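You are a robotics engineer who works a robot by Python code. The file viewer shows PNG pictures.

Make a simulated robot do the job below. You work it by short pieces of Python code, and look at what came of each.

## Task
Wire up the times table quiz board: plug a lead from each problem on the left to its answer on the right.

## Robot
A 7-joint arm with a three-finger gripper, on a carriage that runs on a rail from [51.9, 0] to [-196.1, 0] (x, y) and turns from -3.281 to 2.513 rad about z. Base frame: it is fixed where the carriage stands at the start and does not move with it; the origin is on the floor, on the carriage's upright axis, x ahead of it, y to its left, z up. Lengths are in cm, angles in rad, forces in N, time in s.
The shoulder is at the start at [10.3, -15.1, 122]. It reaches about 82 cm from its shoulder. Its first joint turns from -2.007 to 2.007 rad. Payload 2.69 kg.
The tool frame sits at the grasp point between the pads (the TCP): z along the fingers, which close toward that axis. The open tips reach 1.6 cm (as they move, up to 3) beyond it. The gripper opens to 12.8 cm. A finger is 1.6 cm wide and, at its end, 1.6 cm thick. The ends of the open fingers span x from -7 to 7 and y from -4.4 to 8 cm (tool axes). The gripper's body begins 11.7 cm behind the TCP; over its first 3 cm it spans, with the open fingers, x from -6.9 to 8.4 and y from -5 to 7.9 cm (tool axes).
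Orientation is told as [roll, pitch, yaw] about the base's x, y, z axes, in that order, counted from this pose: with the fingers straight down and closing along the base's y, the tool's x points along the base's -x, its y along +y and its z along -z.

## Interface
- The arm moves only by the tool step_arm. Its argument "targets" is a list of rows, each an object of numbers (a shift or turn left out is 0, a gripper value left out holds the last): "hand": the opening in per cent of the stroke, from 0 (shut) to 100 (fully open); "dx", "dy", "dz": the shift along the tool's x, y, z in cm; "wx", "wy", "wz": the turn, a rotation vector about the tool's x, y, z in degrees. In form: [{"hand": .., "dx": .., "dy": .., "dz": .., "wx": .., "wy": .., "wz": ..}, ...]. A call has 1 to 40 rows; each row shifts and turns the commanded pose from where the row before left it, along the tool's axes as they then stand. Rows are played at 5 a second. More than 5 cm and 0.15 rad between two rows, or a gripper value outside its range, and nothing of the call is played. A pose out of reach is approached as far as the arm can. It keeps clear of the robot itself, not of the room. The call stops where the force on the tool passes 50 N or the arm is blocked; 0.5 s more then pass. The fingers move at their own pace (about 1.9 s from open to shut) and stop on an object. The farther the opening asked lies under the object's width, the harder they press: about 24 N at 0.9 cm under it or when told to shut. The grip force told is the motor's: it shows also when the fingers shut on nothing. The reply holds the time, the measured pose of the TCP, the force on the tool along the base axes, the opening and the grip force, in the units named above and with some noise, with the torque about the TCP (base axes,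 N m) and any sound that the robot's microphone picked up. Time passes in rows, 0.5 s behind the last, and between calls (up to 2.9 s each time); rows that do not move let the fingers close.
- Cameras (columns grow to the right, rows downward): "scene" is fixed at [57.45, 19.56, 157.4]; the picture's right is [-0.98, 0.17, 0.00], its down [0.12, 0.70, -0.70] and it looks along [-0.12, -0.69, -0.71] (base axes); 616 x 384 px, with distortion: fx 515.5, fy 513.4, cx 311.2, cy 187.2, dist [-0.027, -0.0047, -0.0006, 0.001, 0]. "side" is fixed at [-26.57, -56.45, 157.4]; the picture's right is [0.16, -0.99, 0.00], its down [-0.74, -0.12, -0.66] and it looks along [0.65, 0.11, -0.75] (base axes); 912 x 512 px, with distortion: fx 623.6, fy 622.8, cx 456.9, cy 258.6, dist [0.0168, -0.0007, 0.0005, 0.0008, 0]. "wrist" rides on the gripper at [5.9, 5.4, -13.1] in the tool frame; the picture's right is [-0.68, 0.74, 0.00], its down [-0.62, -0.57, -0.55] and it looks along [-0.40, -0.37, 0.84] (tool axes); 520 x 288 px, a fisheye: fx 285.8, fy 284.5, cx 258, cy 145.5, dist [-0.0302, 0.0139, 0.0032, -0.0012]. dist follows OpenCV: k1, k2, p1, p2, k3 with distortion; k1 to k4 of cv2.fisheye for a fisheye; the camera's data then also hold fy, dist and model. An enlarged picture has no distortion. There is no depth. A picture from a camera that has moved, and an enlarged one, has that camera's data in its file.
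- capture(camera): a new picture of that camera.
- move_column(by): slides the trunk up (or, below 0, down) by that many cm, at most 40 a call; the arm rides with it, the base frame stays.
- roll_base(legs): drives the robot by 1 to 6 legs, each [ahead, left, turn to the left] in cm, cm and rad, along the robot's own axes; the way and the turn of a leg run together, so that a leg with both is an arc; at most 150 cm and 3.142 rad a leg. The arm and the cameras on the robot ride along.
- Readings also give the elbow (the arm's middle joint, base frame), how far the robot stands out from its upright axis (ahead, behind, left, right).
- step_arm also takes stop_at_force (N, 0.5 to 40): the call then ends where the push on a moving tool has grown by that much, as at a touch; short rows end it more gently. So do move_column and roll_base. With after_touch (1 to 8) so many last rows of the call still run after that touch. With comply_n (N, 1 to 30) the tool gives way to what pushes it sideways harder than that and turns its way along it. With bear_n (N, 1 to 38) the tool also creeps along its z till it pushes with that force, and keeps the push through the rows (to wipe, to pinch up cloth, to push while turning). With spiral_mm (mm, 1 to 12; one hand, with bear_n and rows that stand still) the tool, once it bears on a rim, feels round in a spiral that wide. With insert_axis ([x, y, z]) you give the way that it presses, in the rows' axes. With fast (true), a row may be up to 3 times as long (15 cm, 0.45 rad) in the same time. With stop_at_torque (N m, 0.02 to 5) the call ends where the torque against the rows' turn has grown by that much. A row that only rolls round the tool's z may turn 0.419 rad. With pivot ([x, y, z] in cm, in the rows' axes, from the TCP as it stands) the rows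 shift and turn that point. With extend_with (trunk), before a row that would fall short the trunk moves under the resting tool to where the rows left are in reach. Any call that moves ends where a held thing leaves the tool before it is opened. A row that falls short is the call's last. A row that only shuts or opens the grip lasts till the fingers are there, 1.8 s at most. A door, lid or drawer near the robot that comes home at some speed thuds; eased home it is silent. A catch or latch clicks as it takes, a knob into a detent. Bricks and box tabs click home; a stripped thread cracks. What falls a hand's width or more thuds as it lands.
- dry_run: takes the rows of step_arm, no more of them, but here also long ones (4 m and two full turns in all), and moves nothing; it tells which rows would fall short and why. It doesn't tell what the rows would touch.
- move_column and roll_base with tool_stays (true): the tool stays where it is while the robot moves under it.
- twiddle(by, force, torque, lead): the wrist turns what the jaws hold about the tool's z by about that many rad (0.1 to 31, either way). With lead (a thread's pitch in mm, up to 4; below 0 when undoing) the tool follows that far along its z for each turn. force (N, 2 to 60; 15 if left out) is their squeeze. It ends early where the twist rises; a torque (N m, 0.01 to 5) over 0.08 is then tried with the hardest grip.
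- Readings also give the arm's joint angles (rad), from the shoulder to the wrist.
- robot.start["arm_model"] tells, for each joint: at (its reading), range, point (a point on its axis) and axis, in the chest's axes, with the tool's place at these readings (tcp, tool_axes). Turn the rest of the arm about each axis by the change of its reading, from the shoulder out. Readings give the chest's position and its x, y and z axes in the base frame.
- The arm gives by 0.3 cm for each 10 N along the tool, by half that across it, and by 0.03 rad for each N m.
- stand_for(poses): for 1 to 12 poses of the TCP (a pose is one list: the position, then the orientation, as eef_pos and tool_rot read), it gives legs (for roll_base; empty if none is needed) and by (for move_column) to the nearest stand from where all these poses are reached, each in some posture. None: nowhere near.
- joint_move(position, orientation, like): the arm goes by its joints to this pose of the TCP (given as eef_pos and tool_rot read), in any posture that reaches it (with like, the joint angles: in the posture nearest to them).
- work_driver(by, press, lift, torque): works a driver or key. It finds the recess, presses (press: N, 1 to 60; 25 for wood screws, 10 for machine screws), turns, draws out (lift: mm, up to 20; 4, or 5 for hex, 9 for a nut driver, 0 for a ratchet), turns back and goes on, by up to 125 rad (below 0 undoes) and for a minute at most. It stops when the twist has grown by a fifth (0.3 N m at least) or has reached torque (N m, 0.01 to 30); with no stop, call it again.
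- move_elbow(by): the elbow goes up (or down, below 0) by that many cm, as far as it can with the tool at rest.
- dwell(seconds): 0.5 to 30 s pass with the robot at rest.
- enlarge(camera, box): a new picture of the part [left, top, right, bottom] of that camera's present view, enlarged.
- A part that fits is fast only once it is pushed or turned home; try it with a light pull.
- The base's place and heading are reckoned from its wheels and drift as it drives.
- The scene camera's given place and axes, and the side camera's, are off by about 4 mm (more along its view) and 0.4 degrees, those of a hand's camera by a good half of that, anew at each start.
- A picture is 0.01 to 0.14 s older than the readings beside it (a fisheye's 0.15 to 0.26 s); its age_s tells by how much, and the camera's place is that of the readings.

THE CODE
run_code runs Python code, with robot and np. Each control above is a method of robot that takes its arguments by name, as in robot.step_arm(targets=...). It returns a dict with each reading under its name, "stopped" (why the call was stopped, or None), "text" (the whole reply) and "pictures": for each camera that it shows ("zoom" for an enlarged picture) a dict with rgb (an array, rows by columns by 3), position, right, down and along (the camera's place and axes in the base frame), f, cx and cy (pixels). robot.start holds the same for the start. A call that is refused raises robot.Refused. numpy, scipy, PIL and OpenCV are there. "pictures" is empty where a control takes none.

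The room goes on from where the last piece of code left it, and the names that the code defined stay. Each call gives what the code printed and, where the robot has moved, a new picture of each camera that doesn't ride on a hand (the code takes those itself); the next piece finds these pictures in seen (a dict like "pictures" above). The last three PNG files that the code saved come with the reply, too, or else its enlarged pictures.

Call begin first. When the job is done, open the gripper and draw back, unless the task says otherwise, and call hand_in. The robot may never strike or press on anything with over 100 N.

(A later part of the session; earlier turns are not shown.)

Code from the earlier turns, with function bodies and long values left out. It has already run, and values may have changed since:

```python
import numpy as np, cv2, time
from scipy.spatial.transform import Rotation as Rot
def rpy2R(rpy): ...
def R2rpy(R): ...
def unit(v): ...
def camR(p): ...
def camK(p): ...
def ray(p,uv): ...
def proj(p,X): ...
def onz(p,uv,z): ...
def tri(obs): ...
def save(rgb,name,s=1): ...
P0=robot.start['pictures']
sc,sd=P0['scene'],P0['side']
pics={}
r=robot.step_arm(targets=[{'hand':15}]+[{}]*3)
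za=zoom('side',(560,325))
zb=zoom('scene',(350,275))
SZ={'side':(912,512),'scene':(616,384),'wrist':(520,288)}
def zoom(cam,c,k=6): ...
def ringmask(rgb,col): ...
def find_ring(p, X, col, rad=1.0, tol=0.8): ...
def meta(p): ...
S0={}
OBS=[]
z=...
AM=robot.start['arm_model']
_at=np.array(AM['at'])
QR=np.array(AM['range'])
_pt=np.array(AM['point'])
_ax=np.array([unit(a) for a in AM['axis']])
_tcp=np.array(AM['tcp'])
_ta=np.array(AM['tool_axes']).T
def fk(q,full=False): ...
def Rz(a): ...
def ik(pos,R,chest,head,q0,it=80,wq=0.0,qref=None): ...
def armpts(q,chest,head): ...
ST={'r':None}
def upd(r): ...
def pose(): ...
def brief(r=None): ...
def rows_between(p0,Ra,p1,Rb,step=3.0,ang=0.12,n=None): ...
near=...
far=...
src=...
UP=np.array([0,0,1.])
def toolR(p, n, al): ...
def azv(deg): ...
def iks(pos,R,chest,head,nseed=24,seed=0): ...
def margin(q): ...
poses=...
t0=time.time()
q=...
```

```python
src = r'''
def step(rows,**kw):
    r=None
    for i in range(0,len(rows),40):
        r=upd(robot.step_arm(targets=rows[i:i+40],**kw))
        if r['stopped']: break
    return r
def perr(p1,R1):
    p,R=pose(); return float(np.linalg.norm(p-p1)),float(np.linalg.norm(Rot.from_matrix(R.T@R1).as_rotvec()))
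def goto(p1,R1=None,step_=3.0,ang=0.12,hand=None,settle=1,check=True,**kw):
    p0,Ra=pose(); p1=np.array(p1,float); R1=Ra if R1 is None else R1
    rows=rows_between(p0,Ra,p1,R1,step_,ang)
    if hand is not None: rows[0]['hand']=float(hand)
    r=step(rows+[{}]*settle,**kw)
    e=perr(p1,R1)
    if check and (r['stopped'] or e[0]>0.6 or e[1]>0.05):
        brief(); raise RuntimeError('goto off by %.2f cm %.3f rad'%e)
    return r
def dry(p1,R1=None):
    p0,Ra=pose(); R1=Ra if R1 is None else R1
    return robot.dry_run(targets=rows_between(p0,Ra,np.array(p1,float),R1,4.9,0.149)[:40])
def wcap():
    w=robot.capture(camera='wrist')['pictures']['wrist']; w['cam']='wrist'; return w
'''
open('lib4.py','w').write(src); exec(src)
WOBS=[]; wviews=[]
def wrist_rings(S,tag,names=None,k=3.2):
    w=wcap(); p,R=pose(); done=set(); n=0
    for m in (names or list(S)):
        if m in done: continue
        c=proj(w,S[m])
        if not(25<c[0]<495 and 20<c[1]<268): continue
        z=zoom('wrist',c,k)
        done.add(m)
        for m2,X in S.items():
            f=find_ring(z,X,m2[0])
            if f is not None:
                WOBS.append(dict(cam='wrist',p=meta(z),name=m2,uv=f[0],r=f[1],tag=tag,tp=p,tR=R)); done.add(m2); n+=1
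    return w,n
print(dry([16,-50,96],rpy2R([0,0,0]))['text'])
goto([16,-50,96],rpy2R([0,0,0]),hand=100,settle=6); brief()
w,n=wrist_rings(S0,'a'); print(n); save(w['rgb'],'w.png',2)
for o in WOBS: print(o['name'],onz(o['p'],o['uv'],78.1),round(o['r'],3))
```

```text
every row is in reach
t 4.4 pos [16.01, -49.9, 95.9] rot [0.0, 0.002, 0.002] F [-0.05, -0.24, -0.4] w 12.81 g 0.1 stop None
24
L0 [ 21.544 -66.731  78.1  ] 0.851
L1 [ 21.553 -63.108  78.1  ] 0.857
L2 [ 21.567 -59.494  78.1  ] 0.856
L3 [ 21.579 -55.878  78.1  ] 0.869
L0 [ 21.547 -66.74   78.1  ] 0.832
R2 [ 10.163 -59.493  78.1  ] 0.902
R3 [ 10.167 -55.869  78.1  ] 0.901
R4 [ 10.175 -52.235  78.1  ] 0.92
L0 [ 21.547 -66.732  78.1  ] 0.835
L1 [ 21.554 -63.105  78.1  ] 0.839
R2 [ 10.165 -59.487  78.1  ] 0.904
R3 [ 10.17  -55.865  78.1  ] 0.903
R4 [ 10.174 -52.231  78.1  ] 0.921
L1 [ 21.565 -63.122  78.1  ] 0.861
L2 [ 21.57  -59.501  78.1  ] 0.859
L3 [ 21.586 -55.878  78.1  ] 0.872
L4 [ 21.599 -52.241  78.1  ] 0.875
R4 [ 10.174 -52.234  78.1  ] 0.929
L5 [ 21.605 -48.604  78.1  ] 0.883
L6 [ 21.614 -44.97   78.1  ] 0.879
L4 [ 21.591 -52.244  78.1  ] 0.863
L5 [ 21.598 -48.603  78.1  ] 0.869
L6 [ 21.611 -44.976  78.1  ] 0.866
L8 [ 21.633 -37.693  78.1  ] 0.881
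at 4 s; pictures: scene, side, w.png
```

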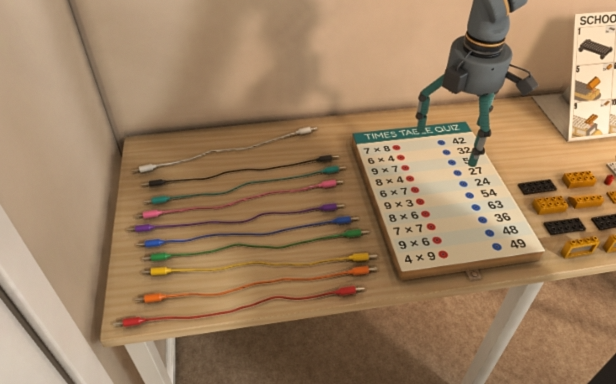

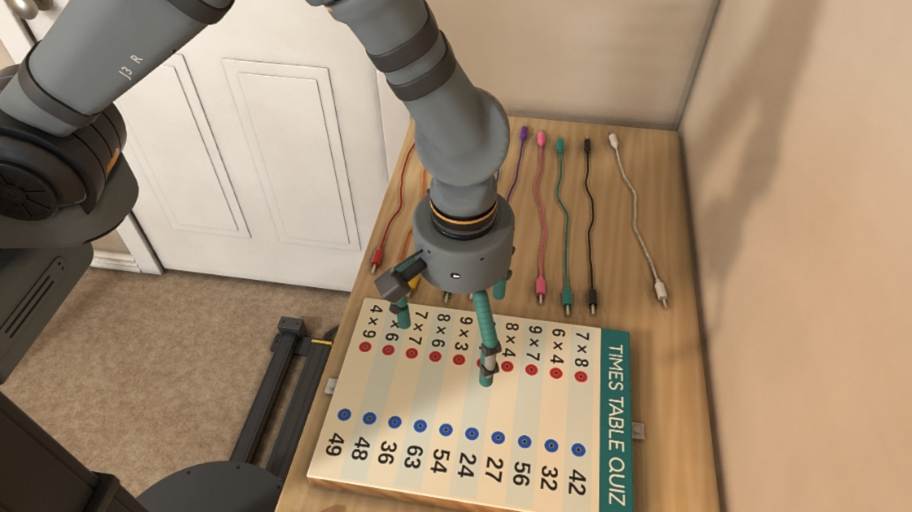

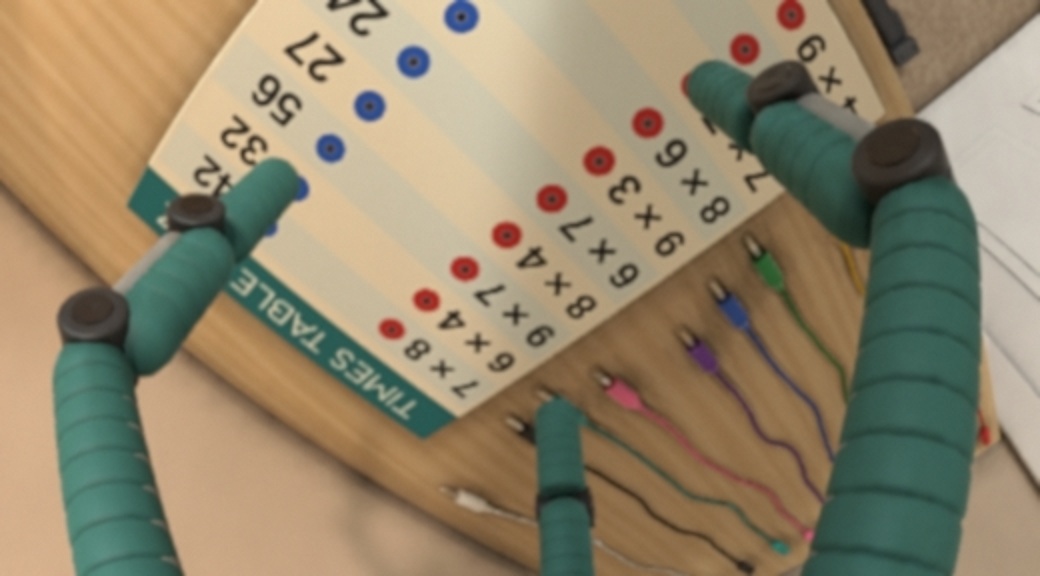

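```python
S1={k:v+np.array([-.5,0,.5]) for k,v in S0.items()}
views=[([16,-48,94],[0,0,-0.9]),([16,-52,93],[-0.4,0,-0.3]),([18,-46,94],[-0.3,0.0,0.7]),([14,-45,93],[0,0.4,1.5]),([17,-45,94],[0,0,2.4]),([15,-50,92],[-0.5,0,0.0])]
for i,(p,e) in enumerate(views):
    t=dry(p,rpy2R(e))['text']
    if 'every row' not in t: print(i,t); continue
    goto(p,rpy2R(e),settle=4); brief()
    w,n=wrist_rings(S1,'v%d'%i); print(i,n, ST['r']['joint angles'])
save(w['rgb'],'w.png',2)
```

```text
t 6.9 pos [15.93, -47.88, 94.09] rot [0.004, -0.002, -0.899] F [-0.14, -0.15, 0.12] w 12.81 g 0.0 stop None
0 18 [1.241, 0.188, 0.745, 2.039, -0.096, 0.414, -0.641]
t 9.0 pos [16.06, -52.12, 93.11] rot [-0.398, 0.002, -0.3] F [-0.16, -0.37, -0.18] w 12.81 g 0.0 stop None
1 14 [0.304, 1.314, 0.908, 1.831, -1.426, 0.115, 0.031]
t 11.8 pos [18.01, -45.89, 93.92] rot [-0.304, 0.007, 0.694] F [0.31, 0.08, -0.25] w 12.81 g 0.1 stop None
2 16 [0.415, 1.382, 0.827, 2.005, -1.948, -0.304, -0.356]
t 14.3 pos [13.86, -45.19, 92.95] rot [-0.005, 0.396, 1.504] F [-0.23, 0.44, -0.24] w 12.81 g 0.1 stop None
3 28 [-0.218, 1.965, 0.958, 1.754, -2.194, -0.066, -1.014]
4 would fall short: row 6, 7 (row 6: joint 5 at its end (1 is at the shoulder); short by 0.3 cm and 0.07 rad; another posture of the arm reaches the last pose; with extend_with the robot looks for a place from which the rows are in reach)
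t 17.8 pos [15.07, -50.04, 92.04] rot [-0.498, -0.001, -0.002] F [-0.01, -0.29, -0.04] w 12.81 g 0.2 stop None
5 20 [-0.243, 1.965, 1.07, 1.59, -1.358, -0.084, -0.305]
at 18 s; pictures: scene, side, w.png
```

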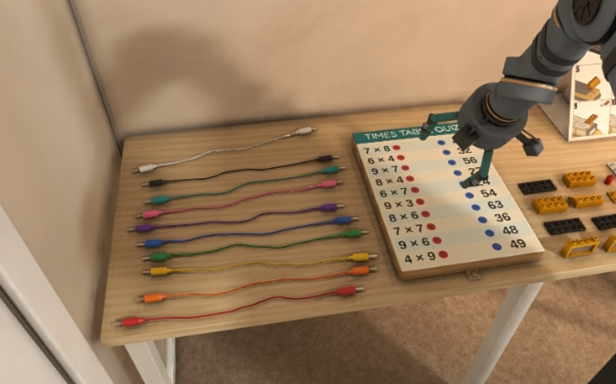

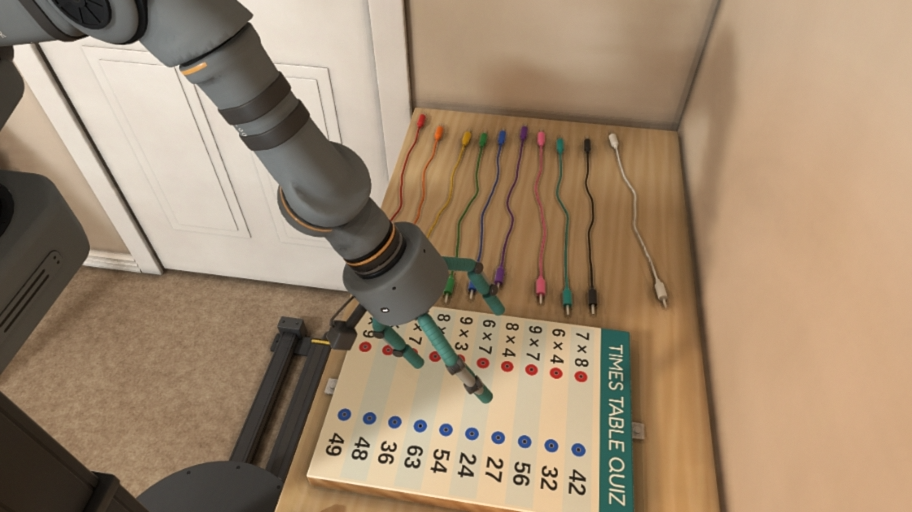

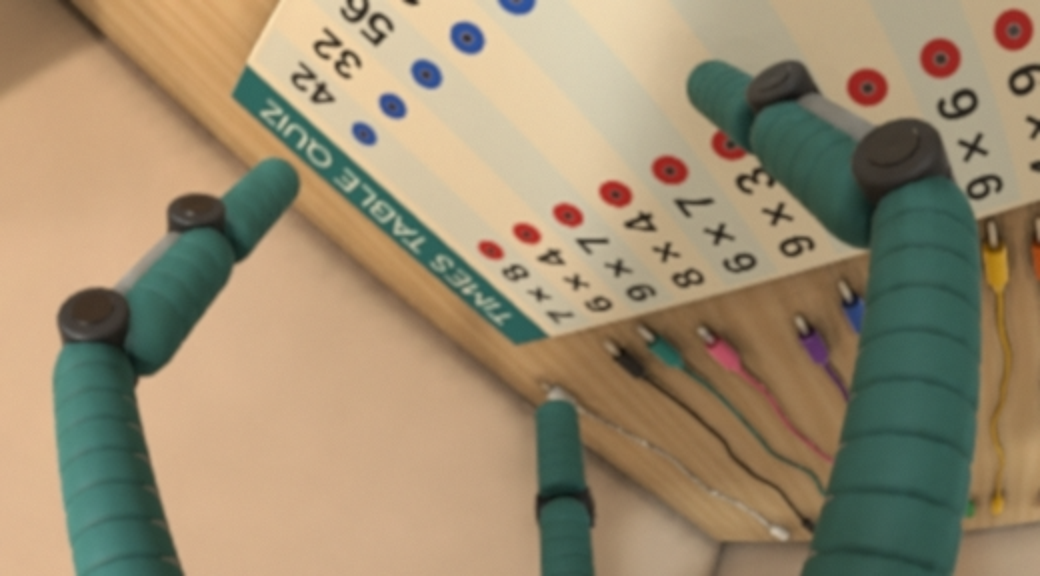

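```python
from scipy.optimize import least_squares
src = r'''
from scipy.optimize import least_squares
def corr(p,c):
    # c: shift (3) and turn (3) in the camera's own axes
    q=dict(p); R=camR(p); Rn=R@Rot.from_rotvec(c[3:6]).as_matrix()
    q['position']=np.array(p['position'])+R@c[:3]; q['right'],q['down'],q['along']=Rn.T
    return q
def grid(g):
    S={}; u=np.array([np.cos(g[3]),np.sin(g[3]),0]); v=np.array([-u[1],u[0],0])
    for i in range(10):
        S['L%d'%i]=g[:3]+u*g[4]/2+v*g[5]*(i-4.5); S['R%d'%i]=g[:3]-u*g[4]/2+v*g[5]*(i-4.5)
    return S
'''
open('lib5.py','w').write(src); exec(src)
ALL=OBS+WOBS
def res(x,show=False):
    S=grid(x[:6]); C={'wrist':x[6:12],'side':x[12:18],'scene':x[18:24]}; out=[]
    for o in ALL:
        p=corr(o['p'],C[o['cam']]); d=np.linalg.norm(S[o['name']]-p['position'])
        out.append((proj(p,S[o['name']])-o['uv'])*d/p['f'])
    out=np.array(out)
    if show: return out
    pri=np.r_[x[6:9]/0.25,x[9:12]/0.004,x[12:15]/0.5,x[15:18]/0.007,x[18:21]/0.5,x[21:24]/0.007]
    return np.r_[out.ravel()/0.03,pri]
x0=np.r_[16.5,-50.6,78.6,0,11.1,3.55,np.zeros(18)]
s=least_squares(res,x0,x_scale=np.r_[1,1,1,.01,1,.1,np.tile([1,1,1,.01,.01,.01],3)]); X=s.x
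print(X[:6],'\n',X[6:].reshape(3,6)*[1,1,1,57.3,57.3,57.3])
e=res(X,True)
for t in ['a','v0','v1','v2','v3','v5']:
    m=np.array([o.get('tag')==t for o in ALL]); print(t,e[m].mean(0),e[m].std(0))
for t in ['side','scene']:
    m=np.array([o['cam']==t for o in ALL]); print(t,e[m].mean(0),e[m].std(0))
for o in WOBS[::12]:
    print(o['tag'],o['tR'].T@(o['p']['position']-o['tp']),(o['tR'].T@camR(o['p'])).T.ravel())
```

```text
[ 15.925 -50.285  79.165   0.007  10.961   3.496] 
 [[ 0.259 -0.081  0.158 -0.315 -0.157 -0.552]
 [ 0.189 -0.133  0.649 -0.272 -0.446 -0.147]
 [ 1.084 -0.097 -0.701  0.11  -0.113 -0.703]]
a [0.04  0.059] [0.019 0.024]
v0 [-0.072 -0.05 ] [0.011 0.016]
v1 [ 0.159 -0.005] [0.018 0.024]
v2 [-0.061  0.002] [0.02  0.006]
v3 [ 0.032 -0.015] [0.014 0.011]
v5 [-0.09  -0.004] [0.007 0.013]
side [0. 0.] [0.005 0.003]
scene [ 0. -0.] [0.008 0.005]
a [  5.996   5.412 -13.198] [-0.677  0.736 -0.    -0.615 -0.566 -0.549 -0.404 -0.371  0.836]
a [  5.996   5.412 -13.198] [-0.677  0.736 -0.    -0.615 -0.566 -0.549 -0.404 -0.371  0.836]
v0 [  5.704   5.299 -13.08 ] [-0.678  0.735  0.    -0.614 -0.566 -0.55  -0.404 -0.373  0.835]
v0 [  5.704   5.299 -13.08 ] [-0.678  0.735  0.    -0.614 -0.566 -0.55  -0.404 -0.373  0.835]
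v1 [  5.888   5.238 -12.918] [-0.677  0.736  0.    -0.615 -0.566 -0.549 -0.404 -0.372  0.836]
v2 [  5.983   5.321 -13.018] [-0.676  0.737 -0.002 -0.616 -0.567 -0.547 -0.404 -0.369  0.837]
v3 [  5.918   5.23  -13.16 ] [-0.677  0.736 -0.    -0.616 -0.567 -0.547 -0.403 -0.37   0.837]
v3 [  5.918   5.23  -13.16 ] [-0.677  0.736 -0.    -0.616 -0.567 -0.547 -0.403 -0.37   0.837]
v3 [  5.918   5.23  -13.16 ] [-0.677  0.736 -0.    -0.616 -0.567 -0.547 -0.403 -0.37   0.837]
v5 [  5.863   5.507 -13.063] [-0.675  0.738 -0.    -0.616 -0.564 -0.55  -0.406 -0.371  0.835]
at 18 s; pictures: none, as the robot has not moved
```

```python
for i in range(6):
    r=upd(robot.dwell(seconds=0.5)); w=wcap()
    print(r['time'],r['eef_pos'],r['tool_rot'],r['joint angles'],w['position'],r['robot x, y, heading'],r['chest position'])
rr=robot.capture(camera='wrist'); print(rr['text']); print(rr.keys())
```

```text
18.3 [15.08, -50.03, 92.03] [-0.498, -0.001, 0.0] [-0.243, 1.965, 1.07, 1.59, -1.358, -0.084, -0.305] [  9.23 -38.95 100.88] [-0.05, -0.33, -0.001] [0.05, 0.0, 124.74]
18.8 [15.08, -50.03, 92.04] [-0.498, -0.001, 0.0] [-0.243, 1.965, 1.07, 1.59, -1.358, -0.084, -0.305] [  9.23 -38.95 100.89] [-0.05, -0.33, -0.001] [0.05, 0.0, 124.74]
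19.3 [15.08, -50.03, 92.04] [-0.498, -0.001, 0.0] [-0.243, 1.965, 1.07, 1.59, -1.358, -0.084, -0.305] [  9.23 -38.95 100.89] [-0.05, -0.33, -0.001] [0.05, 0.0, 124.74]
19.9 [15.08, -50.03, 92.04] [-0.498, -0.001, 0.0] [-0.243, 1.965, 1.07, 1.59, -1.358, -0.084, -0.305] [  9.23 -38.95 100.89] [-0.05, -0.33, -0.001] [0.05, 0.0, 124.74]
20.4 [15.08, -50.03, 92.04] [-0.498, -0.001, 0.0] [-0.243, 1.965, 1.07, 1.59, -1.358, -0.084, -0.305] [  9.23 -38.95 100.89] [-0.05, -0.33, -0.001] [0.05, 0.0, 124.74]
20.9 [15.08, -50.03, 92.04] [-0.498, -0.001, 0.0] [-0.243, 1.965, 1.07, 1.59, -1.358, -0.084, -0.305] [  9.23 -38.95 100.89] [-0.05, -0.33, -0.001] [0.05, 0.0, 124.74]
taken
dict_keys(['stopped', 'text', 'taken', 'pictures'])
at 21 s; pictures: scene, side
```

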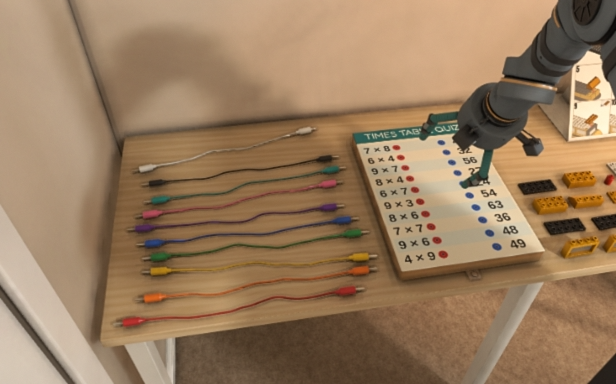

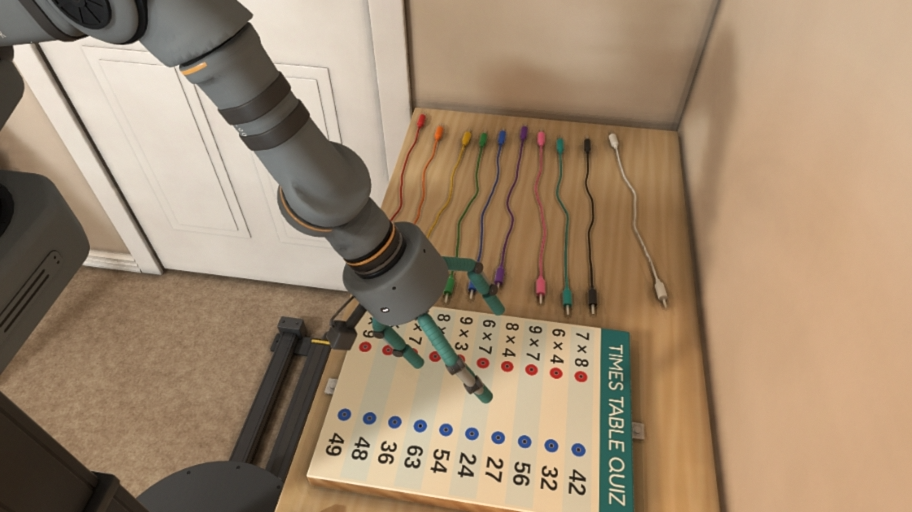

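```python
M0=np.array([[-0.677,0.736,0],[-0.615,-0.566,-0.549],[-0.404,-0.371,0.836]]).T
u,_,vt=np.linalg.svd(M0); M0=u@vt; C0=np.array([5.9,5.4,-13.1])
def viatool(o):
    p=dict(o['p']); p['position']=o['tp']+o['tR']@C0; p['right'],p['down'],p['along']=(o['tR']@M0).T; return p
ALL=OBS+[dict(o,p=viatool(o)) for o in WOBS]
s=least_squares(res,x0,x_scale=np.r_[1,1,1,.01,1,.1,np.tile([1,1,1,.01,.01,.01],3)]); X2=s.x
print(X2[:6],'\n',X2[6:].reshape(3,6)*[1,1,1,57.3,57.3,57.3])
e=res(X2,True)
for t in ['a','v0','v1','v2','v3','v5']:
    m=np.array([o.get('tag')==t for o in ALL]); print(t,e[m].mean(0),e[m].std(0))
# per-view pose against the grid
S=grid(X2[:6])
for t in ['a','v0','v1','v2','v3','v5']:
    oo=[o for o in WOBS if o['tag']==t]
    def f(c): return np.concatenate([(proj(corr(viatool(o),c),S[o['name']])-o['uv'])*30/o['p']['f'] for o in oo])
    s=least_squares(f,np.zeros(6)); print(t,s.x*[1,1,1,57.3,57.3,57.3],s.fun.std(),len(set(o['name'] for o in oo)), 'cam-minus-tool',oo[0]['p']['position']-viatool(oo[0])['position'])
```

```text
[ 15.936 -50.236  79.125   0.004  11.223   3.569] 
 [[-0.023  0.203 -0.441 -0.183  0.241 -0.266]
 [-0.053 -0.149 -1.204 -0.027 -0.31  -0.073]
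 [ 0.07  -0.233 -3.067  0.032  0.086 -0.634]]
a [ 0.043 -0.017] [0.017 0.022]
v0 [-0.02   0.033] [0.017 0.015]
v1 [-0.027  0.056] [0.024 0.014]
v2 [-0.018 -0.013] [0.012 0.008]
v3 [-0.016  0.008] [0.014 0.015]
v5 [ 0.022 -0.048] [0.005 0.014]
a [ 0.075  0.139 -0.526 -0.286  0.159 -0.296] 0.0040043966651560365 11 cam-minus-tool [-0.095  0.012  0.098]
v0 [ 0.101  0.255 -0.394 -0.142 -0.002 -0.26 ] 0.003600347028346018 14 cam-minus-tool [ 0.043 -0.217 -0.02 ]
v1 [-0.028  0.182 -0.321 -0.271  0.213 -0.252] 0.00271268046656973 8 cam-minus-tool [-0.054 -0.214 -0.105]
v2 [-0.086  1.502  0.03   2.439  0.53  -0.871] 0.0041222352000965315 8 cam-minus-tool [ 0.    -0.13  -0.054]
v3 [ 0.096  0.204 -0.425 -0.194  0.011 -0.363] 0.0050067313431970606 16 cam-minus-tool [ 0.17  -0.005  0.063]
v5 [ 0.066  0.094 -0.427 -0.29   0.14  -0.376] 0.0039699164555493105 9 cam-minus-tool [ 0.037  0.077 -0.084]
at 21 s; pictures: none, as the robot has not moved
```

```python
S1=grid(np.array([15.93,-50.26,79.15,0.005,11.0,3.5]))
views=[([4,-42,90],[-0.3,0,0]),([8,-55,88],[-0.3,0,0]),([24,-55,88],[-0.3,0,0]),([26,-38,90],[-0.3,0,0]),([20,-42,110],[-0.3,0,0])]
for i,(p,e) in enumerate(views):
    t=dry(p,rpy2R(e))['text']
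    if 'every row' not in t: print(i,t); continue
    goto(p,rpy2R(e),settle=4); brief()
    w,n=wrist_rings(S1,'w%d'%i); print(i,n, ST['r']['joint angles'])
tags=sorted(set(o['tag'] for o in WOBS))
for nm,AL in (('cam',OBS+WOBS),('tool',OBS+[dict(o,p=viatool(o)) for o in WOBS])):
    ALL=AL
    s=least_squares(res,x0,x_scale=np.r_[1,1,1,.01,1,.1,np.tile([1,1,1,.01,.01,.01],3)]); X2=s.x
    print(nm,X2[:6],'\n',X2[6:].reshape(3,6)*[1,1,1,57.3,57.3,57.3])
    e=res(X2,True)
    for t in tags:
        m=np.array([o.get('tag')==t for o in ALL]); print(t,e[m].mean(0),e[m].std(0))
```

```text
t 22.7 pos [4.06, -41.85, 89.93] rot [-0.304, 0.005, -0.001] F [-0.6, 0.14, -0.1] w 12.81 g 0.0 stop None
0 48 [0.161, 1.92, 0.974, 1.892, -1.569, -0.164, -0.407]
t 24.7 pos [7.94, -54.98, 88.06] rot [-0.301, -0.003, -0.004] F [0.11, -0.18, -0.17] w 12.81 g 0.0 stop None
1 21 [0.782, 1.042, 1.056, 1.792, -1.573, -0.087, -0.192]
t 26.8 pos [23.94, -55.09, 87.85] rot [-0.301, -0.003, -0.004] F [0.12, 0.15, 0.03] w 12.81 g 0.1 stop None
2 8 [0.7, 0.712, 1.063, 1.77, -1.374, 0.056, -0.07]
t 29.0 pos [25.67, -37.98, 90.0] rot [-0.296, 0.006, 0.005] F [-0.45, 0.33, 0.02] w 12.81 g 0.0 stop None
3 32 [-0.382, 1.803, 0.977, 1.864, -1.428, 0.054, -0.033]
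t 31.8 pos [20.25, -41.97, 110.09] rot [-0.302, -0.002, 0.004] F [-0.07, 0.22, 0.35] w 12.81 g 0.1 stop None
4 10 [1.166, 0.014, 0.021, 2.484, -0.417, 0.431, -1.018]
cam [ 15.921 -50.279  79.182   0.004  10.999   3.495] 
 [[-0.015  0.161  0.078  0.075  0.293 -0.261]
 [-0.034  0.298  0.534  0.02  -0.29  -0.088]
 [ 0.581 -0.393 -0.847 -0.022  0.118 -0.637]]
a [0.021 0.077] [0.035 0.015]
v0 [-0.087 -0.059] [0.01  0.013]
v1 [ 0.132 -0.029] [0.023 0.025]
v2 [-0.081  0.029] [0.014 0.019]
v3 [ 0.04  -0.033] [0.008 0.033]
v5 [-0.112 -0.019] [0.013 0.017]
w0 [0.015 0.056] [0.014 0.034]
w1 [-0.057  0.019] [0.021 0.008]
w2 [ 0.04  -0.108] [0.01  0.007]
w3 [ 0.063 -0.006] [0.024 0.022]
w4 [-0.044 -0.151] [0.007 0.018]
tool [ 15.883 -50.152  79.453   0.004  10.955   3.485] 
 [[ 0.009  0.251 -0.003  0.019  0.182 -0.388]
 [-0.116  0.097  0.615 -0.044 -0.319 -0.078]
 [ 0.81  -0.431 -0.735  0.012  0.084 -0.635]]
a [ 0.075 -0.097] [0.027 0.037]
v0 [-0.068  0.046] [0.021 0.017]
v1 [ 0.011 -0.026] [0.005 0.016]
v2 [-0.024 -0.105] [0.009 0.006]
v3 [-0.025  0.014] [0.014 0.012]
v5 [ 0.064 -0.051] [0.018 0.027]
w0 [-0.075  0.047] [0.02  0.024]
w1 [ 0.014 -0.028] [0.018 0.008]
w2 [-0.009 -0.011] [0.013 0.022]
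w3 [0.072 0.093] [0.036 0.026]
w4 [-0.011 -0.064] [0.013 0.026]
at 32 s; pictures: scene, side, 130_zoom.png, 131_zoom.png, 135_zoom.png
```

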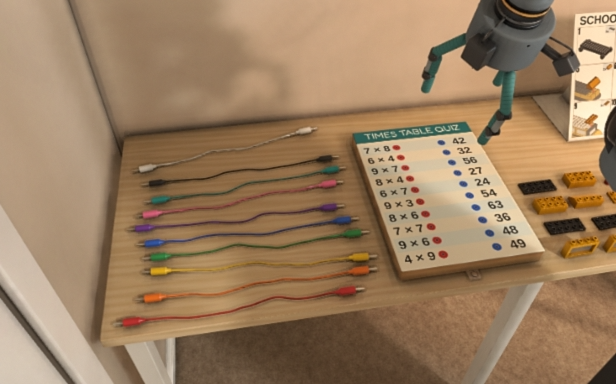

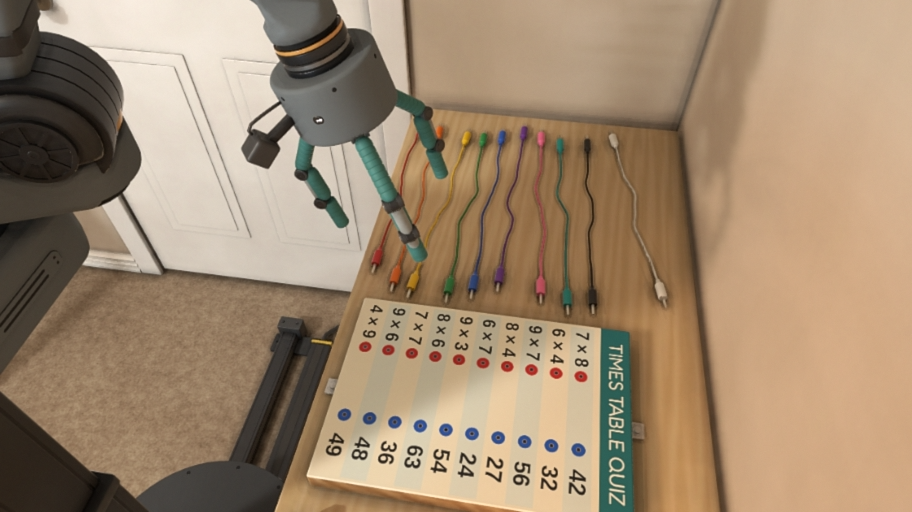

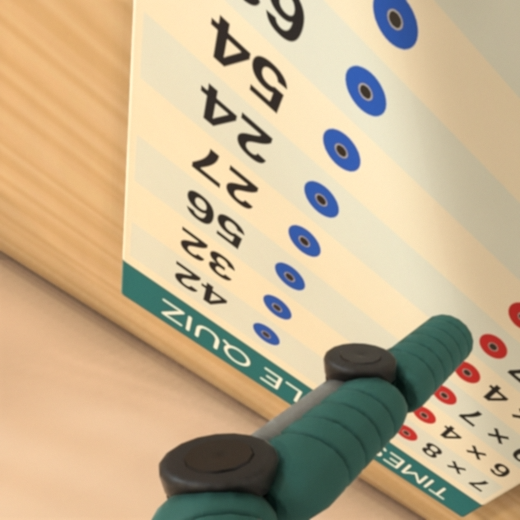

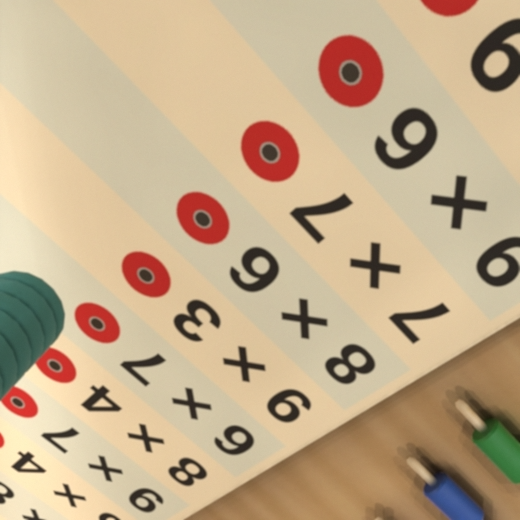

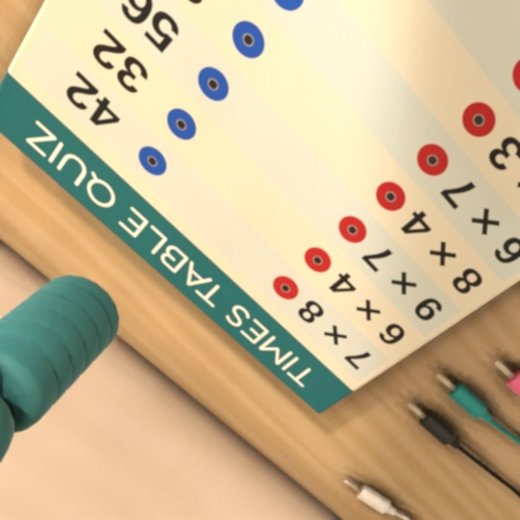

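```python
ALL=OBS+WOBS+[dict(o,p=viatool(o)) for o in WOBS]
def res2(x):
    y=x.copy(); y[4]=11.0; y[5]=3.5
    return np.r_[res(y),(x[4]-11),(x[5]-3.5)]
X=least_squares(res2,x0,x_scale=np.r_[1,1,1,.01,1,.1,np.tile([1,1,1,.01,.01,.01],3)]).x
print(X[:6],'\n',X[6:].reshape(3,6)*[1,1,1,57.3,57.3,57.3])
G=X[:6].copy(); SOCK=grid(G); CC={'wrist':X[6:12].copy(),'side':X[12:18].copy(),'scene':X[18:24].copy()}
src=r'''
OFF={'t':np.zeros(3),'yaw':0.0}   # world = Rz(yaw) @ reading + t
def toW(p,R=None):
    Z=Rz(OFF['yaw']); 
    return (Z@p+OFF['t']) if R is None else (Z@p+OFF['t'],Z@R)
def fromW(p,R=None):
    Z=Rz(OFF['yaw']).T
    return Z@(np.array(p,float)-OFF['t']) if R is None else (Z@(np.array(p,float)-OFF['t']),Z@R)
def wpose(): return toW(*pose())
def toolcam(p):
    # the wrist picture's camera in the tool frame
    q=dict(p); q['position']=C0.copy(); q['right'],q['down'],q['along']=M0.T
    return corr(q,CC['wrist'])
def place(q,tp,tR):
    q=dict(q); R=camR(q); q['position']=tp+tR@q['position']; q['right'],q['down'],q['along']=(tR@R).T; return q
def cal(p,cam=None):
    cam=cam or p['cam']
    if cam=='wrist': return place(toolcam(p),*wpose())
    return corr(p,CC[cam])
CAM={'side':cal(meta(sd),'side'),'scene':cal(meta(sc),'scene')}
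def look(cam,X,k=6):
    base=CAM[cam] if cam!='wrist' else cal(meta(P0['wrist']),'wrist')
    z=zoom(cam,proj(base,X),k); return cal(z)
FAZ={'A':90,'B':-30,'C':210}
def fingerc(f,w): return (w/2+0.8)*azv(FAZ[f])
def circle(c,ax,r,n=40):
    ax=unit(ax); a=unit(np.cross(ax,[.3,.5,.81])); b=np.cross(ax,a); t=np.linspace(0,2*np.pi,n+1)
    return np.array(c)+r*(np.outer(np.cos(t),a)+np.outer(np.sin(t),b))
def draw(p,curves,s=1,col=(255,255,0),img=None):
    im=img if img is not None else cv2.resize(np.ascontiguousarray(p['rgb']),None,fx=s,fy=s,interpolation=cv2.INTER_CUBIC)
    for c in curves:
        uv=(np.atleast_2d(proj(p,c))+.5)*s-.5
        if len(uv)==1: cv2.drawMarker(im,tuple(int(round(v)) for v in uv[0]),col,cv2.MARKER_CROSS,9,1)
        else: cv2.polylines(im,[np.round(uv*16).astype(np.int32)],False,col,1,cv2.LINE_AA,4)
    return im
def fingercurves(w,zt,tp=np.zeros(3),tR=np.eye(3),zs=(0,-1.5)):
    return [circle(fingerc(f,w)+[0,0,zt+dz],[0,0,1],0.8)@tR.T+tp for f in 'ABC' for dz in zs]
def montage(ims,name,h=480):
    ims=[cv2.resize(np.ascontiguousarray(i),(int(i.shape[1]*h/i.shape[0]),h),interpolation=cv2.INTER_AREA if i.shape[0]>h else cv2.INTER_CUBIC) for i in ims]
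    save(np.concatenate(ims,1),name)
def crop(p,X,half):
    c=proj(p,X); H,W=p['rgb'].shape[:2]; half=int(min(half,H//2,W//2)); l=int(np.clip(c[0]-half,0,W-2*half)); t=int(np.clip(c[1]-half,0,H-2*half))
    q=dict(p); q['rgb']=p['rgb'][t:t+2*half,l:l+2*half]; q['cx']=p['cx']-l; q['cy']=p['cy']-t; return q
'''
open('lib6.py','w').write(src); exec(src)
goto([20,-42,100],toolR([-.3,-1,-.5],UP,0)*0+rpy2R([-0.7,0,0]),hand=15,settle=10); brief()
FP={}
for h in (15,):
    tp,tR=wpose(); w=ST['r']['gripper_width']; Xc=tp+tR@[0,0,2]
    zs=[look('side',Xc),look('scene',Xc),look('wrist',Xc,3.5)]; FP[h]=(zs,tp,tR,w)
    ims=[draw(crop(z,Xc,250),fingercurves(w,3.0,tp,tR),2) for z in zs]
    montage(ims,'a%d.png'%h,560)
```

```text
[ 15.908 -50.218  79.296   0.005  11.      3.5  ] 
 [[-0.001  0.195  0.026  0.02   0.244 -0.34 ]
 [-0.033  0.071  0.373 -0.067 -0.333 -0.092]
 [ 0.709 -0.338 -1.048  0.024  0.058 -0.647]]
t 35.8 pos [19.89, -42.04, 100.13] rot [-0.696, -0.004, -0.003] F [-0.08, -0.18, -0.01] w 1.88 g 0.0 stop None
at 36 s; pictures: scene, side, a15.png
```

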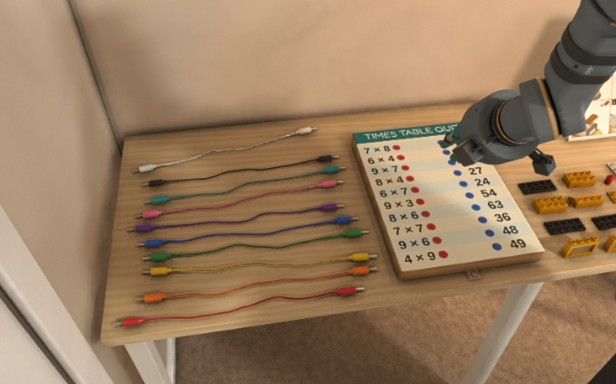

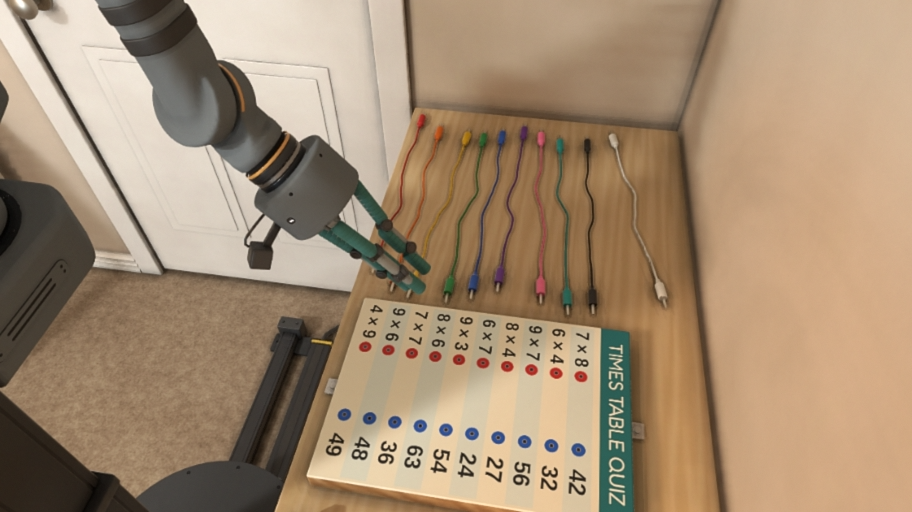

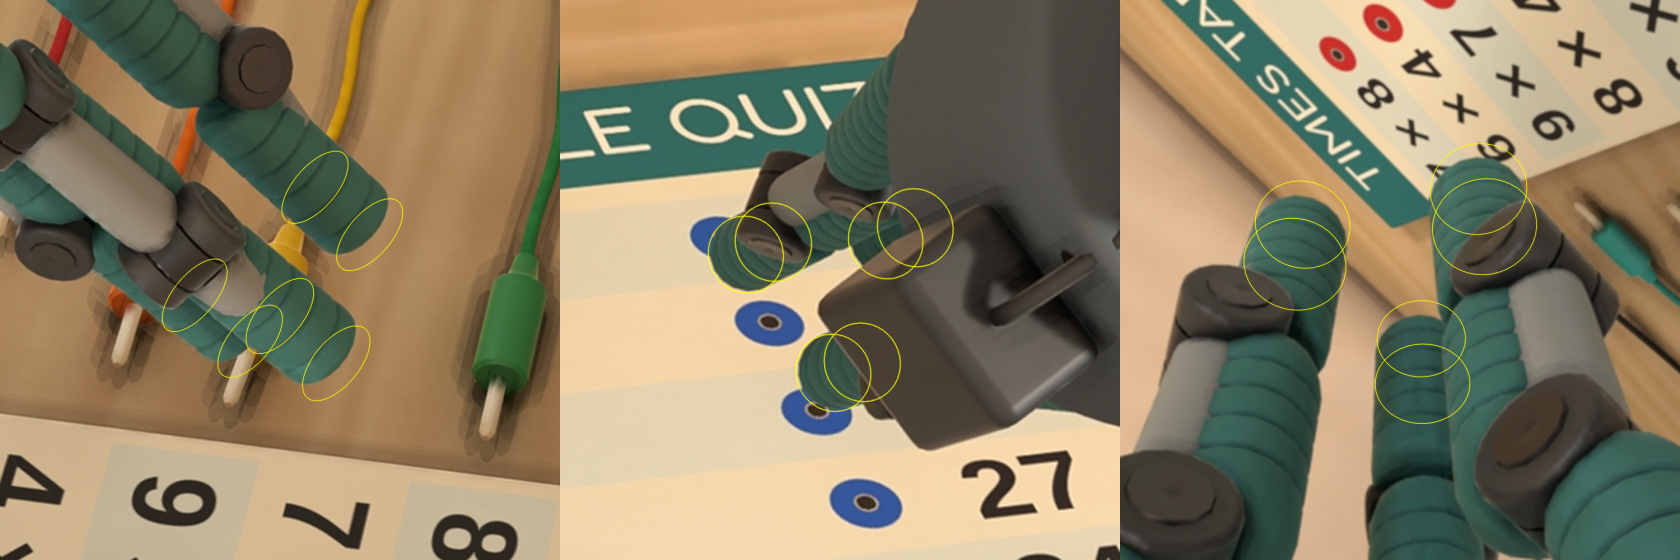

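```python
goto([16,-46,100],rpy2R([-0.3,0,0]),hand=25); print(ST['r']['joint angles'])
r=upd(robot.roll_base(legs=[[0,0,-1.571]],tool_stays=True)); print(r['text'])
if not r['stopped']:
    r=upd(robot.roll_base(legs=[[0,25,0]])); print(r['text'])
```

```text
[0.819, 0.768, 0.454, 2.381, -0.723, 0.005, -0.862]
time: 50.4
eef_pos: [16.01, -46.01, 100.09]
tool_rot: [-0.304, 0.008, -0.004]
wrist_force: [0.2, 0.3, -0.3]
moment: [0.01, 0.02, 0.06]
gripper_width: 3.16
finger_force: 0.1
joint angles: [-1.267, 1.218, 0.468, 2.344, -0.698, 0.04, -0.846]
elbow: [15.88, -26.9, 147.71]
trunk travel left (down, up): [-85.2, 13.8]
robot x, y, heading: [-0.24, -0.11, -1.57]
stands out: [49.0, 21.8, 72.9, 217.1]
chest position: [0.03, 0.06, 123.56]
chest axes: [[-0.0033, -1.0, 0.0002], [1.0, -0.0033, 0.0], [0.0, 0.0002, 1.0]]
time: 52.6
eef_pos: [40.87, -46.13, 99.92]
tool_rot: [-0.304, 0.008, -0.004]
wrist_force: [-0.2, -0.2, -0.2]
moment: [0.01, 0.07, 0.02]
gripper_width: 3.16
finger_force: 0.1
joint angles: [-1.265, 1.216, 0.466, 2.346, -0.7, 0.04, -0.848]
elbow: [40.58, -26.73, 147.73]
trunk travel left (down, up): [-85.2, 13.8]
robot x, y, heading: [25.16, -0.26, -1.577]
stands out: [49.1, 21.8, 48.1, 242.0]
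chest position: [25.0, -0.1, 123.53]
chest axes: [[-0.0045, -1.0, -0.0001], [1.0, -0.0045, -0.0007], [0.0007, -0.0001, 1.0]]
at 53 s; pictures: scene, side
```

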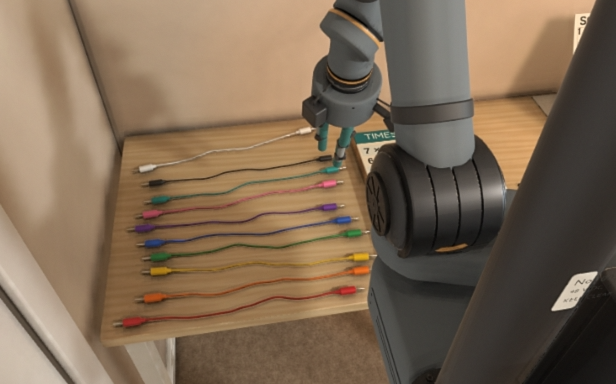

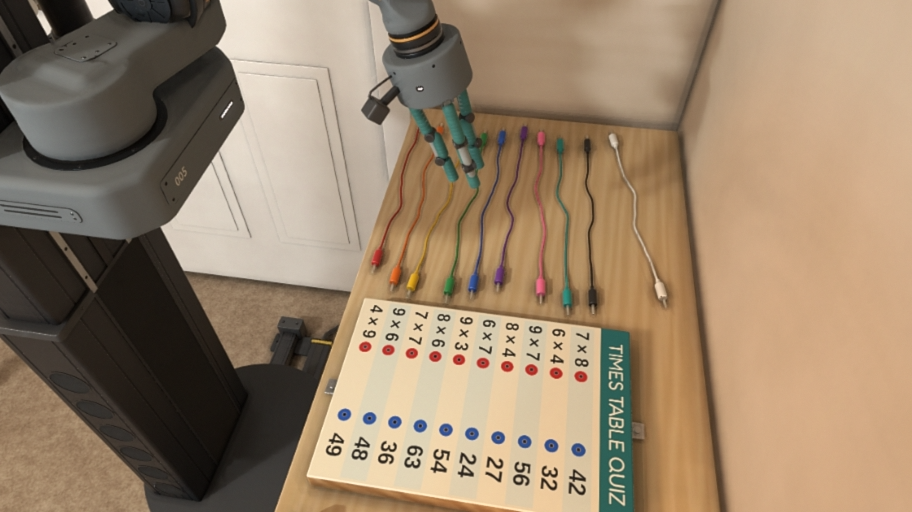

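```python
src=r'''
from scipy.optimize import minimize
from scipy.ndimage import map_coordinates
PL=dict(r=0.70,L=3.0,pin=1.7,pr=0.2)
def feat(rgb):
    f=cv2.GaussianBlur(np.ascontiguousarray(rgb).astype(np.float32),(0,0),1.0)+8; s=f.sum(2,keepdims=True)
    return np.concatenate([f/s,0.10*np.log(s)],2)
def samp(im,uv):
    if im.ndim==2: return map_coordinates(im,[uv[:,1],uv[:,0]],order=1,mode='nearest')
    return np.stack([samp(im[...,k],uv) for k in range(im.shape[2])],1)
def pproj(p,X):
    Xc=(X-p['position'])@p['R']; return Xc[:,:2]/Xc[:,2:]*p['f']+[p['cx'],p['cy']]
def outline(F,a,o):
    v=unit(F-o); n=unit(np.cross(a,v)); b=np.cross(n,a); e=unit(a-v*(a@v))   # b: across the axis, away from the camera
    if b@v<0: b=-b
    r,L=PL['r'],PL['L']; P=[];N=[];K=[]
    for sg in (1,-1):
        for s in np.linspace(-L+.25,-.2,14): P.append(F+a*s+sg*n*r);N.append(sg*n);K.append(0)
        for s in np.linspace(.45,PL['pin']-.4,7): P.append(F+a*s+sg*n*PL['pr']);N.append(sg*n);K.append(1)
    bb=b if b@e>0 else -b
    for t in (-.9,-.75,-.6,-.45,.45,.6,.75,.9):
        P.append(F-a*.03+(r-.04)*(n*np.sin(t)+bb*np.cos(t))); N.append(unit(e*np.cos(t)+n*np.sin(t)*abs(b@e))); K.append(0)
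    for t in (-1.1,-.95,-.8,.8,.95,1.1):
        P.append(F-a*(L-.03)+(r-.04)*(n*np.sin(t)-bb*np.cos(t))); N.append(unit(-e*np.cos(t)+n*np.sin(t)*abs(b@e))); K.append(0)
    for t in (-.7,-.35,0,0,.35,.7):
        d=e*np.cos(t)+n*np.sin(t); P.append(F+a*(PL['pin']-.15)+.15*d); N.append(d); K.append(1)
    return np.array(P),np.array(N),np.array(K)
def segdist(o,P,a,b):
    # distance between sight lines o->P and the segment a-b
    ts=np.linspace(0,1,14)[:,None]; Q=a+(b-a)*ts; D=P-o; Ln=np.linalg.norm(D,axis=1); D=D/Ln[:,None]
    t=np.clip((Q-o)@D.T,0,Ln); C=o+t[...,None]*D[None]; return np.linalg.norm(C-Q[:,None],axis=2).min(0)
def hidden(o,P,hand):
    if hand is None: return np.zeros(len(P),bool)
    tp,tR,w=hand; h=np.zeros(len(P),bool)
    for f in 'ABC':
        c=fingerc(f,w); u=azv(FAZ[f]); T=lambda x: tp+tR@x
        h|=segdist(o,P,T(c+[0,0,2.15]),T(c+[0,0,-1]))<0.93
        h|=segdist(o,P,T(c+.55*u+[0,0,-.4]),T(c+.9*u+[0,0,-4.5]))<1.4
        h|=segdist(o,P,T(c+1.1*u+[0,0,-4.5]),T(3.2*u+[0,0,-11.7]))<1.1
    return h
def plugcurves(F,a,o):
    v=unit(F-o); n=unit(np.cross(a,v)); r,L=PL['r'],PL['L']
    return [circle(F,a,r),circle(F-a*L,a,r),np.array([F+n*r,F+n*r-a*L]),np.array([F-n*r,F-n*r-a*L]),
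      np.array([F+n*.2,F+n*.2+a*(PL['pin']-.3),F+n*.1+a*PL['pin'],F-n*.1+a*PL['pin'],F-n*.2+a*(PL['pin']-.3),F-n*.2])]
def fitplug(views,par,x0,sig,hand=None,ntry=400,seed=0,wpin=1.0):
    # par(x)->(F,a); x0, sig: prior
    x0=np.array(x0,float); sig=np.array(sig,float); V=[]
    F,a=par(x0)
    for p in views:
        q=dict(position=np.array(p['position']),R=camR(p),f=p['f'],cx=p['cx'],cy=p['cy']); ft=feat(p['rgb'])
        v=unit(F-q['position']); n=unit(np.cross(a,v))
        C=np.array([F+a*s+n*t for s in np.linspace(-2.6,-.3,12) for t in (-.35,-.15,.15,.35)])
        vis=~hidden(q['position'],C,hand)
        if vis.sum()<3: vis[:]=True
        ref=np.median(samp(ft,pproj(q,C[vis])),0)
        like=np.exp(-((ft-ref)**2).sum(2)/(2*0.06**2))
        V.append((q,ft,like))
    def score(x,dl,masks=None):
        F,a=par(x); tot=0
        for i,(q,ft,like) in enumerate(V):
            P,N,K=outline(F,a,q['position']); m=masks[i]
            ui=pproj(q,P-N*np.where(K==1,min(dl,.1),dl)[:,None]); uo=pproj(q,P+N*np.where(K==1,min(dl,.1),dl)[:,None])
            b=m&(K==0); k=m&(K==1)
            if b.any(): tot+=(samp(like,ui[b])-samp(like,uo[b])).sum()
            if k.any():
                fi=samp(ft,ui[k]); fo=samp(ft,uo[k]); d=np.linalg.norm(fi-fo,axis=1)
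                pl=np.exp(-((fi[:,:3]-[.39,.33,.28])**2).sum(1)/(2*.05**2))
                tot+=wpin*(np.tanh(d/.05)*pl).sum()
        return tot-0.5*(((x-x0)/sig)**2).sum()
    def getm(x):
        F,a=par(x); out=[]
        for q,_,lk in V:
            P,N,K=outline(F,a,q['position']); uv=pproj(q,P)
            out.append(~hidden(q['position'],P,hand)&(uv[:,0]>3)&(uv[:,1]>3)&(uv[:,0]<lk.shape[1]-4)&(uv[:,1]<lk.shape[0]-4))
        return out
    rng=np.random.default_rng(seed); m=getm(x0)
    cand=[x0]+[x0+sig*rng.normal(size=len(x0)) for _ in range(ntry)]
    cand.sort(key=lambda x:-score(x,.25,m)); best=None
    for x in cand[:3]:
        for dl in (.2,.1,.05):
            mm=getm(x); sim=np.vstack([x,x+np.diag(sig*dl*2)])
            x=minimize(lambda y:-score(y,dl,mm),x,method='Nelder-Mead',options=dict(initial_simplex=sim,xatol=2e-3,fatol=2e-2,maxfev=250)).x
        s=score(x,.05,m)
        if best is None or s>best[0]: best=(s,x)
    F,a=par(best[1]); return F,a,best[1],best[0]/max(1,sum(k.sum() for k in m))
def showplug(views,F,a,name,half=3.2,h=420,extra=None):
    ims=[]
    for p in views:
        c=F-a*.7; q=crop(p,c,half*p['f']/np.linalg.norm(c-p['position'])); s=h/q['rgb'].shape[0]
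        im=draw(q,plugcurves(F,a,q['position']),s,(0,255,255))
        if extra: im=draw(q,extra,s,(255,0,255),im)
        ims.append(im)
    if name: montage(ims,name,h)
    return ims
'''
open('lib7.py','w').write(src); exec(src)
# the first enlargements, with the corrected cameras
Za=cal(za,'side'); Zb=cal(zb,'scene')
t0=time.time()
Xr=onz(cal(meta(sc),'scene'),near['red'],77.0); print(Xr)
Zc=look('side',Xr)
par=lambda x:(x[:3],unit(azv(x[3])+[0,0,x[4]]))
F,a,x,s=fitplug([Zb,Zc],par,[Xr[0]-1.5,Xr[1],77,180,0],[.3,.3,.4,6,.03]); print(F,a,s,time.time()-t0)
showplug([Zb,Zc],F,a,'a.png')
```

```text
[ 40.809 -30.782  77.   ]
[ 39.163 -31.044  76.728] [-0.999  0.007  0.034] 0.4985731170325098 8.06338882446289
at 53 s; pictures: a.png
```

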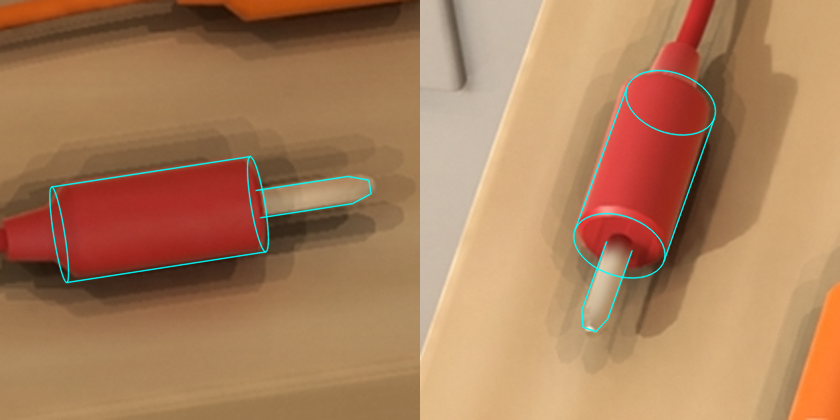

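```python
src=r'''
PL.update(r=0.68,L=2.85,pin=1.6)
def _cr(a,b): return np.array([a[1]*b[2]-a[2]*b[1],a[2]*b[0]-a[0]*b[2],a[0]*b[1]-a[1]*b[0]])
def _tmpl():
    r,L=PL['r'],PL['L']; T=[]   # along a, n, bb ; normal: e, n, n*|b.e| ; kind
    for sg in (1,-1):
        for s in np.linspace(-L+.25,-.2,14): T.append([s,sg*r,0,0,sg,0,0])
        for s in np.linspace(.45,PL['pin']-.4,7): T.append([s,sg*PL['pr'],0,0,sg,0,1])
    for t in (-.9,-.75,-.6,-.45,.45,.6,.75,.9): T.append([-.03,(r-.04)*np.sin(t),(r-.04)*np.cos(t),np.cos(t),0,np.sin(t),0])
    for t in (-1.2,-1.05,1.05,1.2): T.append([-L,(r-.04)*np.sin(t),-(r-.04)*np.cos(t),-np.cos(t),0,np.sin(t),0])
    for t in (-.7,-.35,0,0,.35,.7): T.append([PL['pin']-.13,0,0,np.cos(t),np.sin(t),0,2])
    return np.array(T)
TM=_tmpl()
def outline(F,a,o):
    v=unit(F-o); n=unit(_cr(a,v)); b=_cr(n,a); e=unit(a-v*(a@v)); bb=b if b@e>0 else -b
    P=F+TM[:,:3]@np.array([a,n,bb]); N=TM[:,3:6]@np.array([e,n,n*max(abs(b@e),.15)]); N/=np.linalg.norm(N,axis=1)[:,None]
    P=P+N*(TM[:,6:7]==2)*.13
    return P,N,(TM[:,6]>0).astype(int)
def register(names=None,k=3.2,apply=True,yaw=True):
    tp,tR=pose(); base=cal(meta(P0['wrist']),'wrist'); obs=[]; done=set()
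    for m in (names or list(SOCK)):
        if m in done: continue
        c=proj(base,SOCK[m])
        if not(25<c[0]<495 and 20<c[1]<268): continue
        z=zoom('wrist',c,k); zc=cal(z); done.add(m)
        for m2,X in SOCK.items():
            f=find_ring(zc,X,m2[0])
            if f is not None: obs.append((toolcam(meta(z)),m2,f[0])); done.add(m2)
    o0=np.r_[OFF['t'],OFF['yaw']]
    def f(x):
        Z=Rz(x[3]); c=tp; t=x[:3]
        out=[(proj(place(q,Z@(tp-c)+toW(c)+t,Z@Rz(OFF['yaw'])@tR),SOCK[m])-uv)*25/q['f']/0.02 for q,m,uv in obs]
        return np.r_[np.concatenate(out),x[:3]/.5,x[3]/(0.004 if yaw else 1e-5)]
    s=least_squares(f,np.zeros(4),x_scale=[1,1,1,.01],loss='soft_l1'); x=s.x
    print('register',len(set(o[1] for o in obs)),'rings; shift',x[:3],'yaw %.4f'%x[3],'rms %.3f'%(s.fun[:-4].std()*.02))
    if apply:
        Wp=toW(tp)+x[:3]; OFF['yaw']+=x[3]; OFF['t']=Wp-Rz(OFF['yaw'])@tp
    return x
def gow(p,R=None,**kw):
    if R is None: R=wpose()[1]
    return goto(*fromW(np.array(p,float),R),**kw)
def blank(): save(np.zeros((8,8,3)),'blank.png')
'''
open('lib8.py','w').write(src); exec(src)
r=upd(robot.roll_base(legs=[[0,23,0]],tool_stays=True)); brief(); print(r['robot x, y, heading'],r['joint angles'])
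r=upd(robot.move_column(by=-14,tool_stays=True)); brief(); print(r['chest position'],r['joint angles'])
R1=toolR(-UP,azv(120),25)
print(dry([18,-46,90],R1)['text'])
```

```text
t 57.9 pos [40.49, -46.06, 99.9] rot [-0.305, 0.008, -0.007] F [-0.5, 0.7, -0.9] w 3.16 g 0.1 stop None
[47.67, -0.39, -1.579] [-0.408, 1.049, 0.379, 2.578, -1.157, -0.215, -0.932]
t 61.1 pos [40.52, -45.95, 99.86] rot [-0.305, 0.008, -0.007] F [0.8, 0.0, 0.6] w 3.16 g 0.0 stop None
[47.61, 0.06, 109.61] [-0.358, 0.981, -0.101, 2.351, -2.663, -0.764, 0.944]
every row is in reach
at 61 s; pictures: scene, side
```

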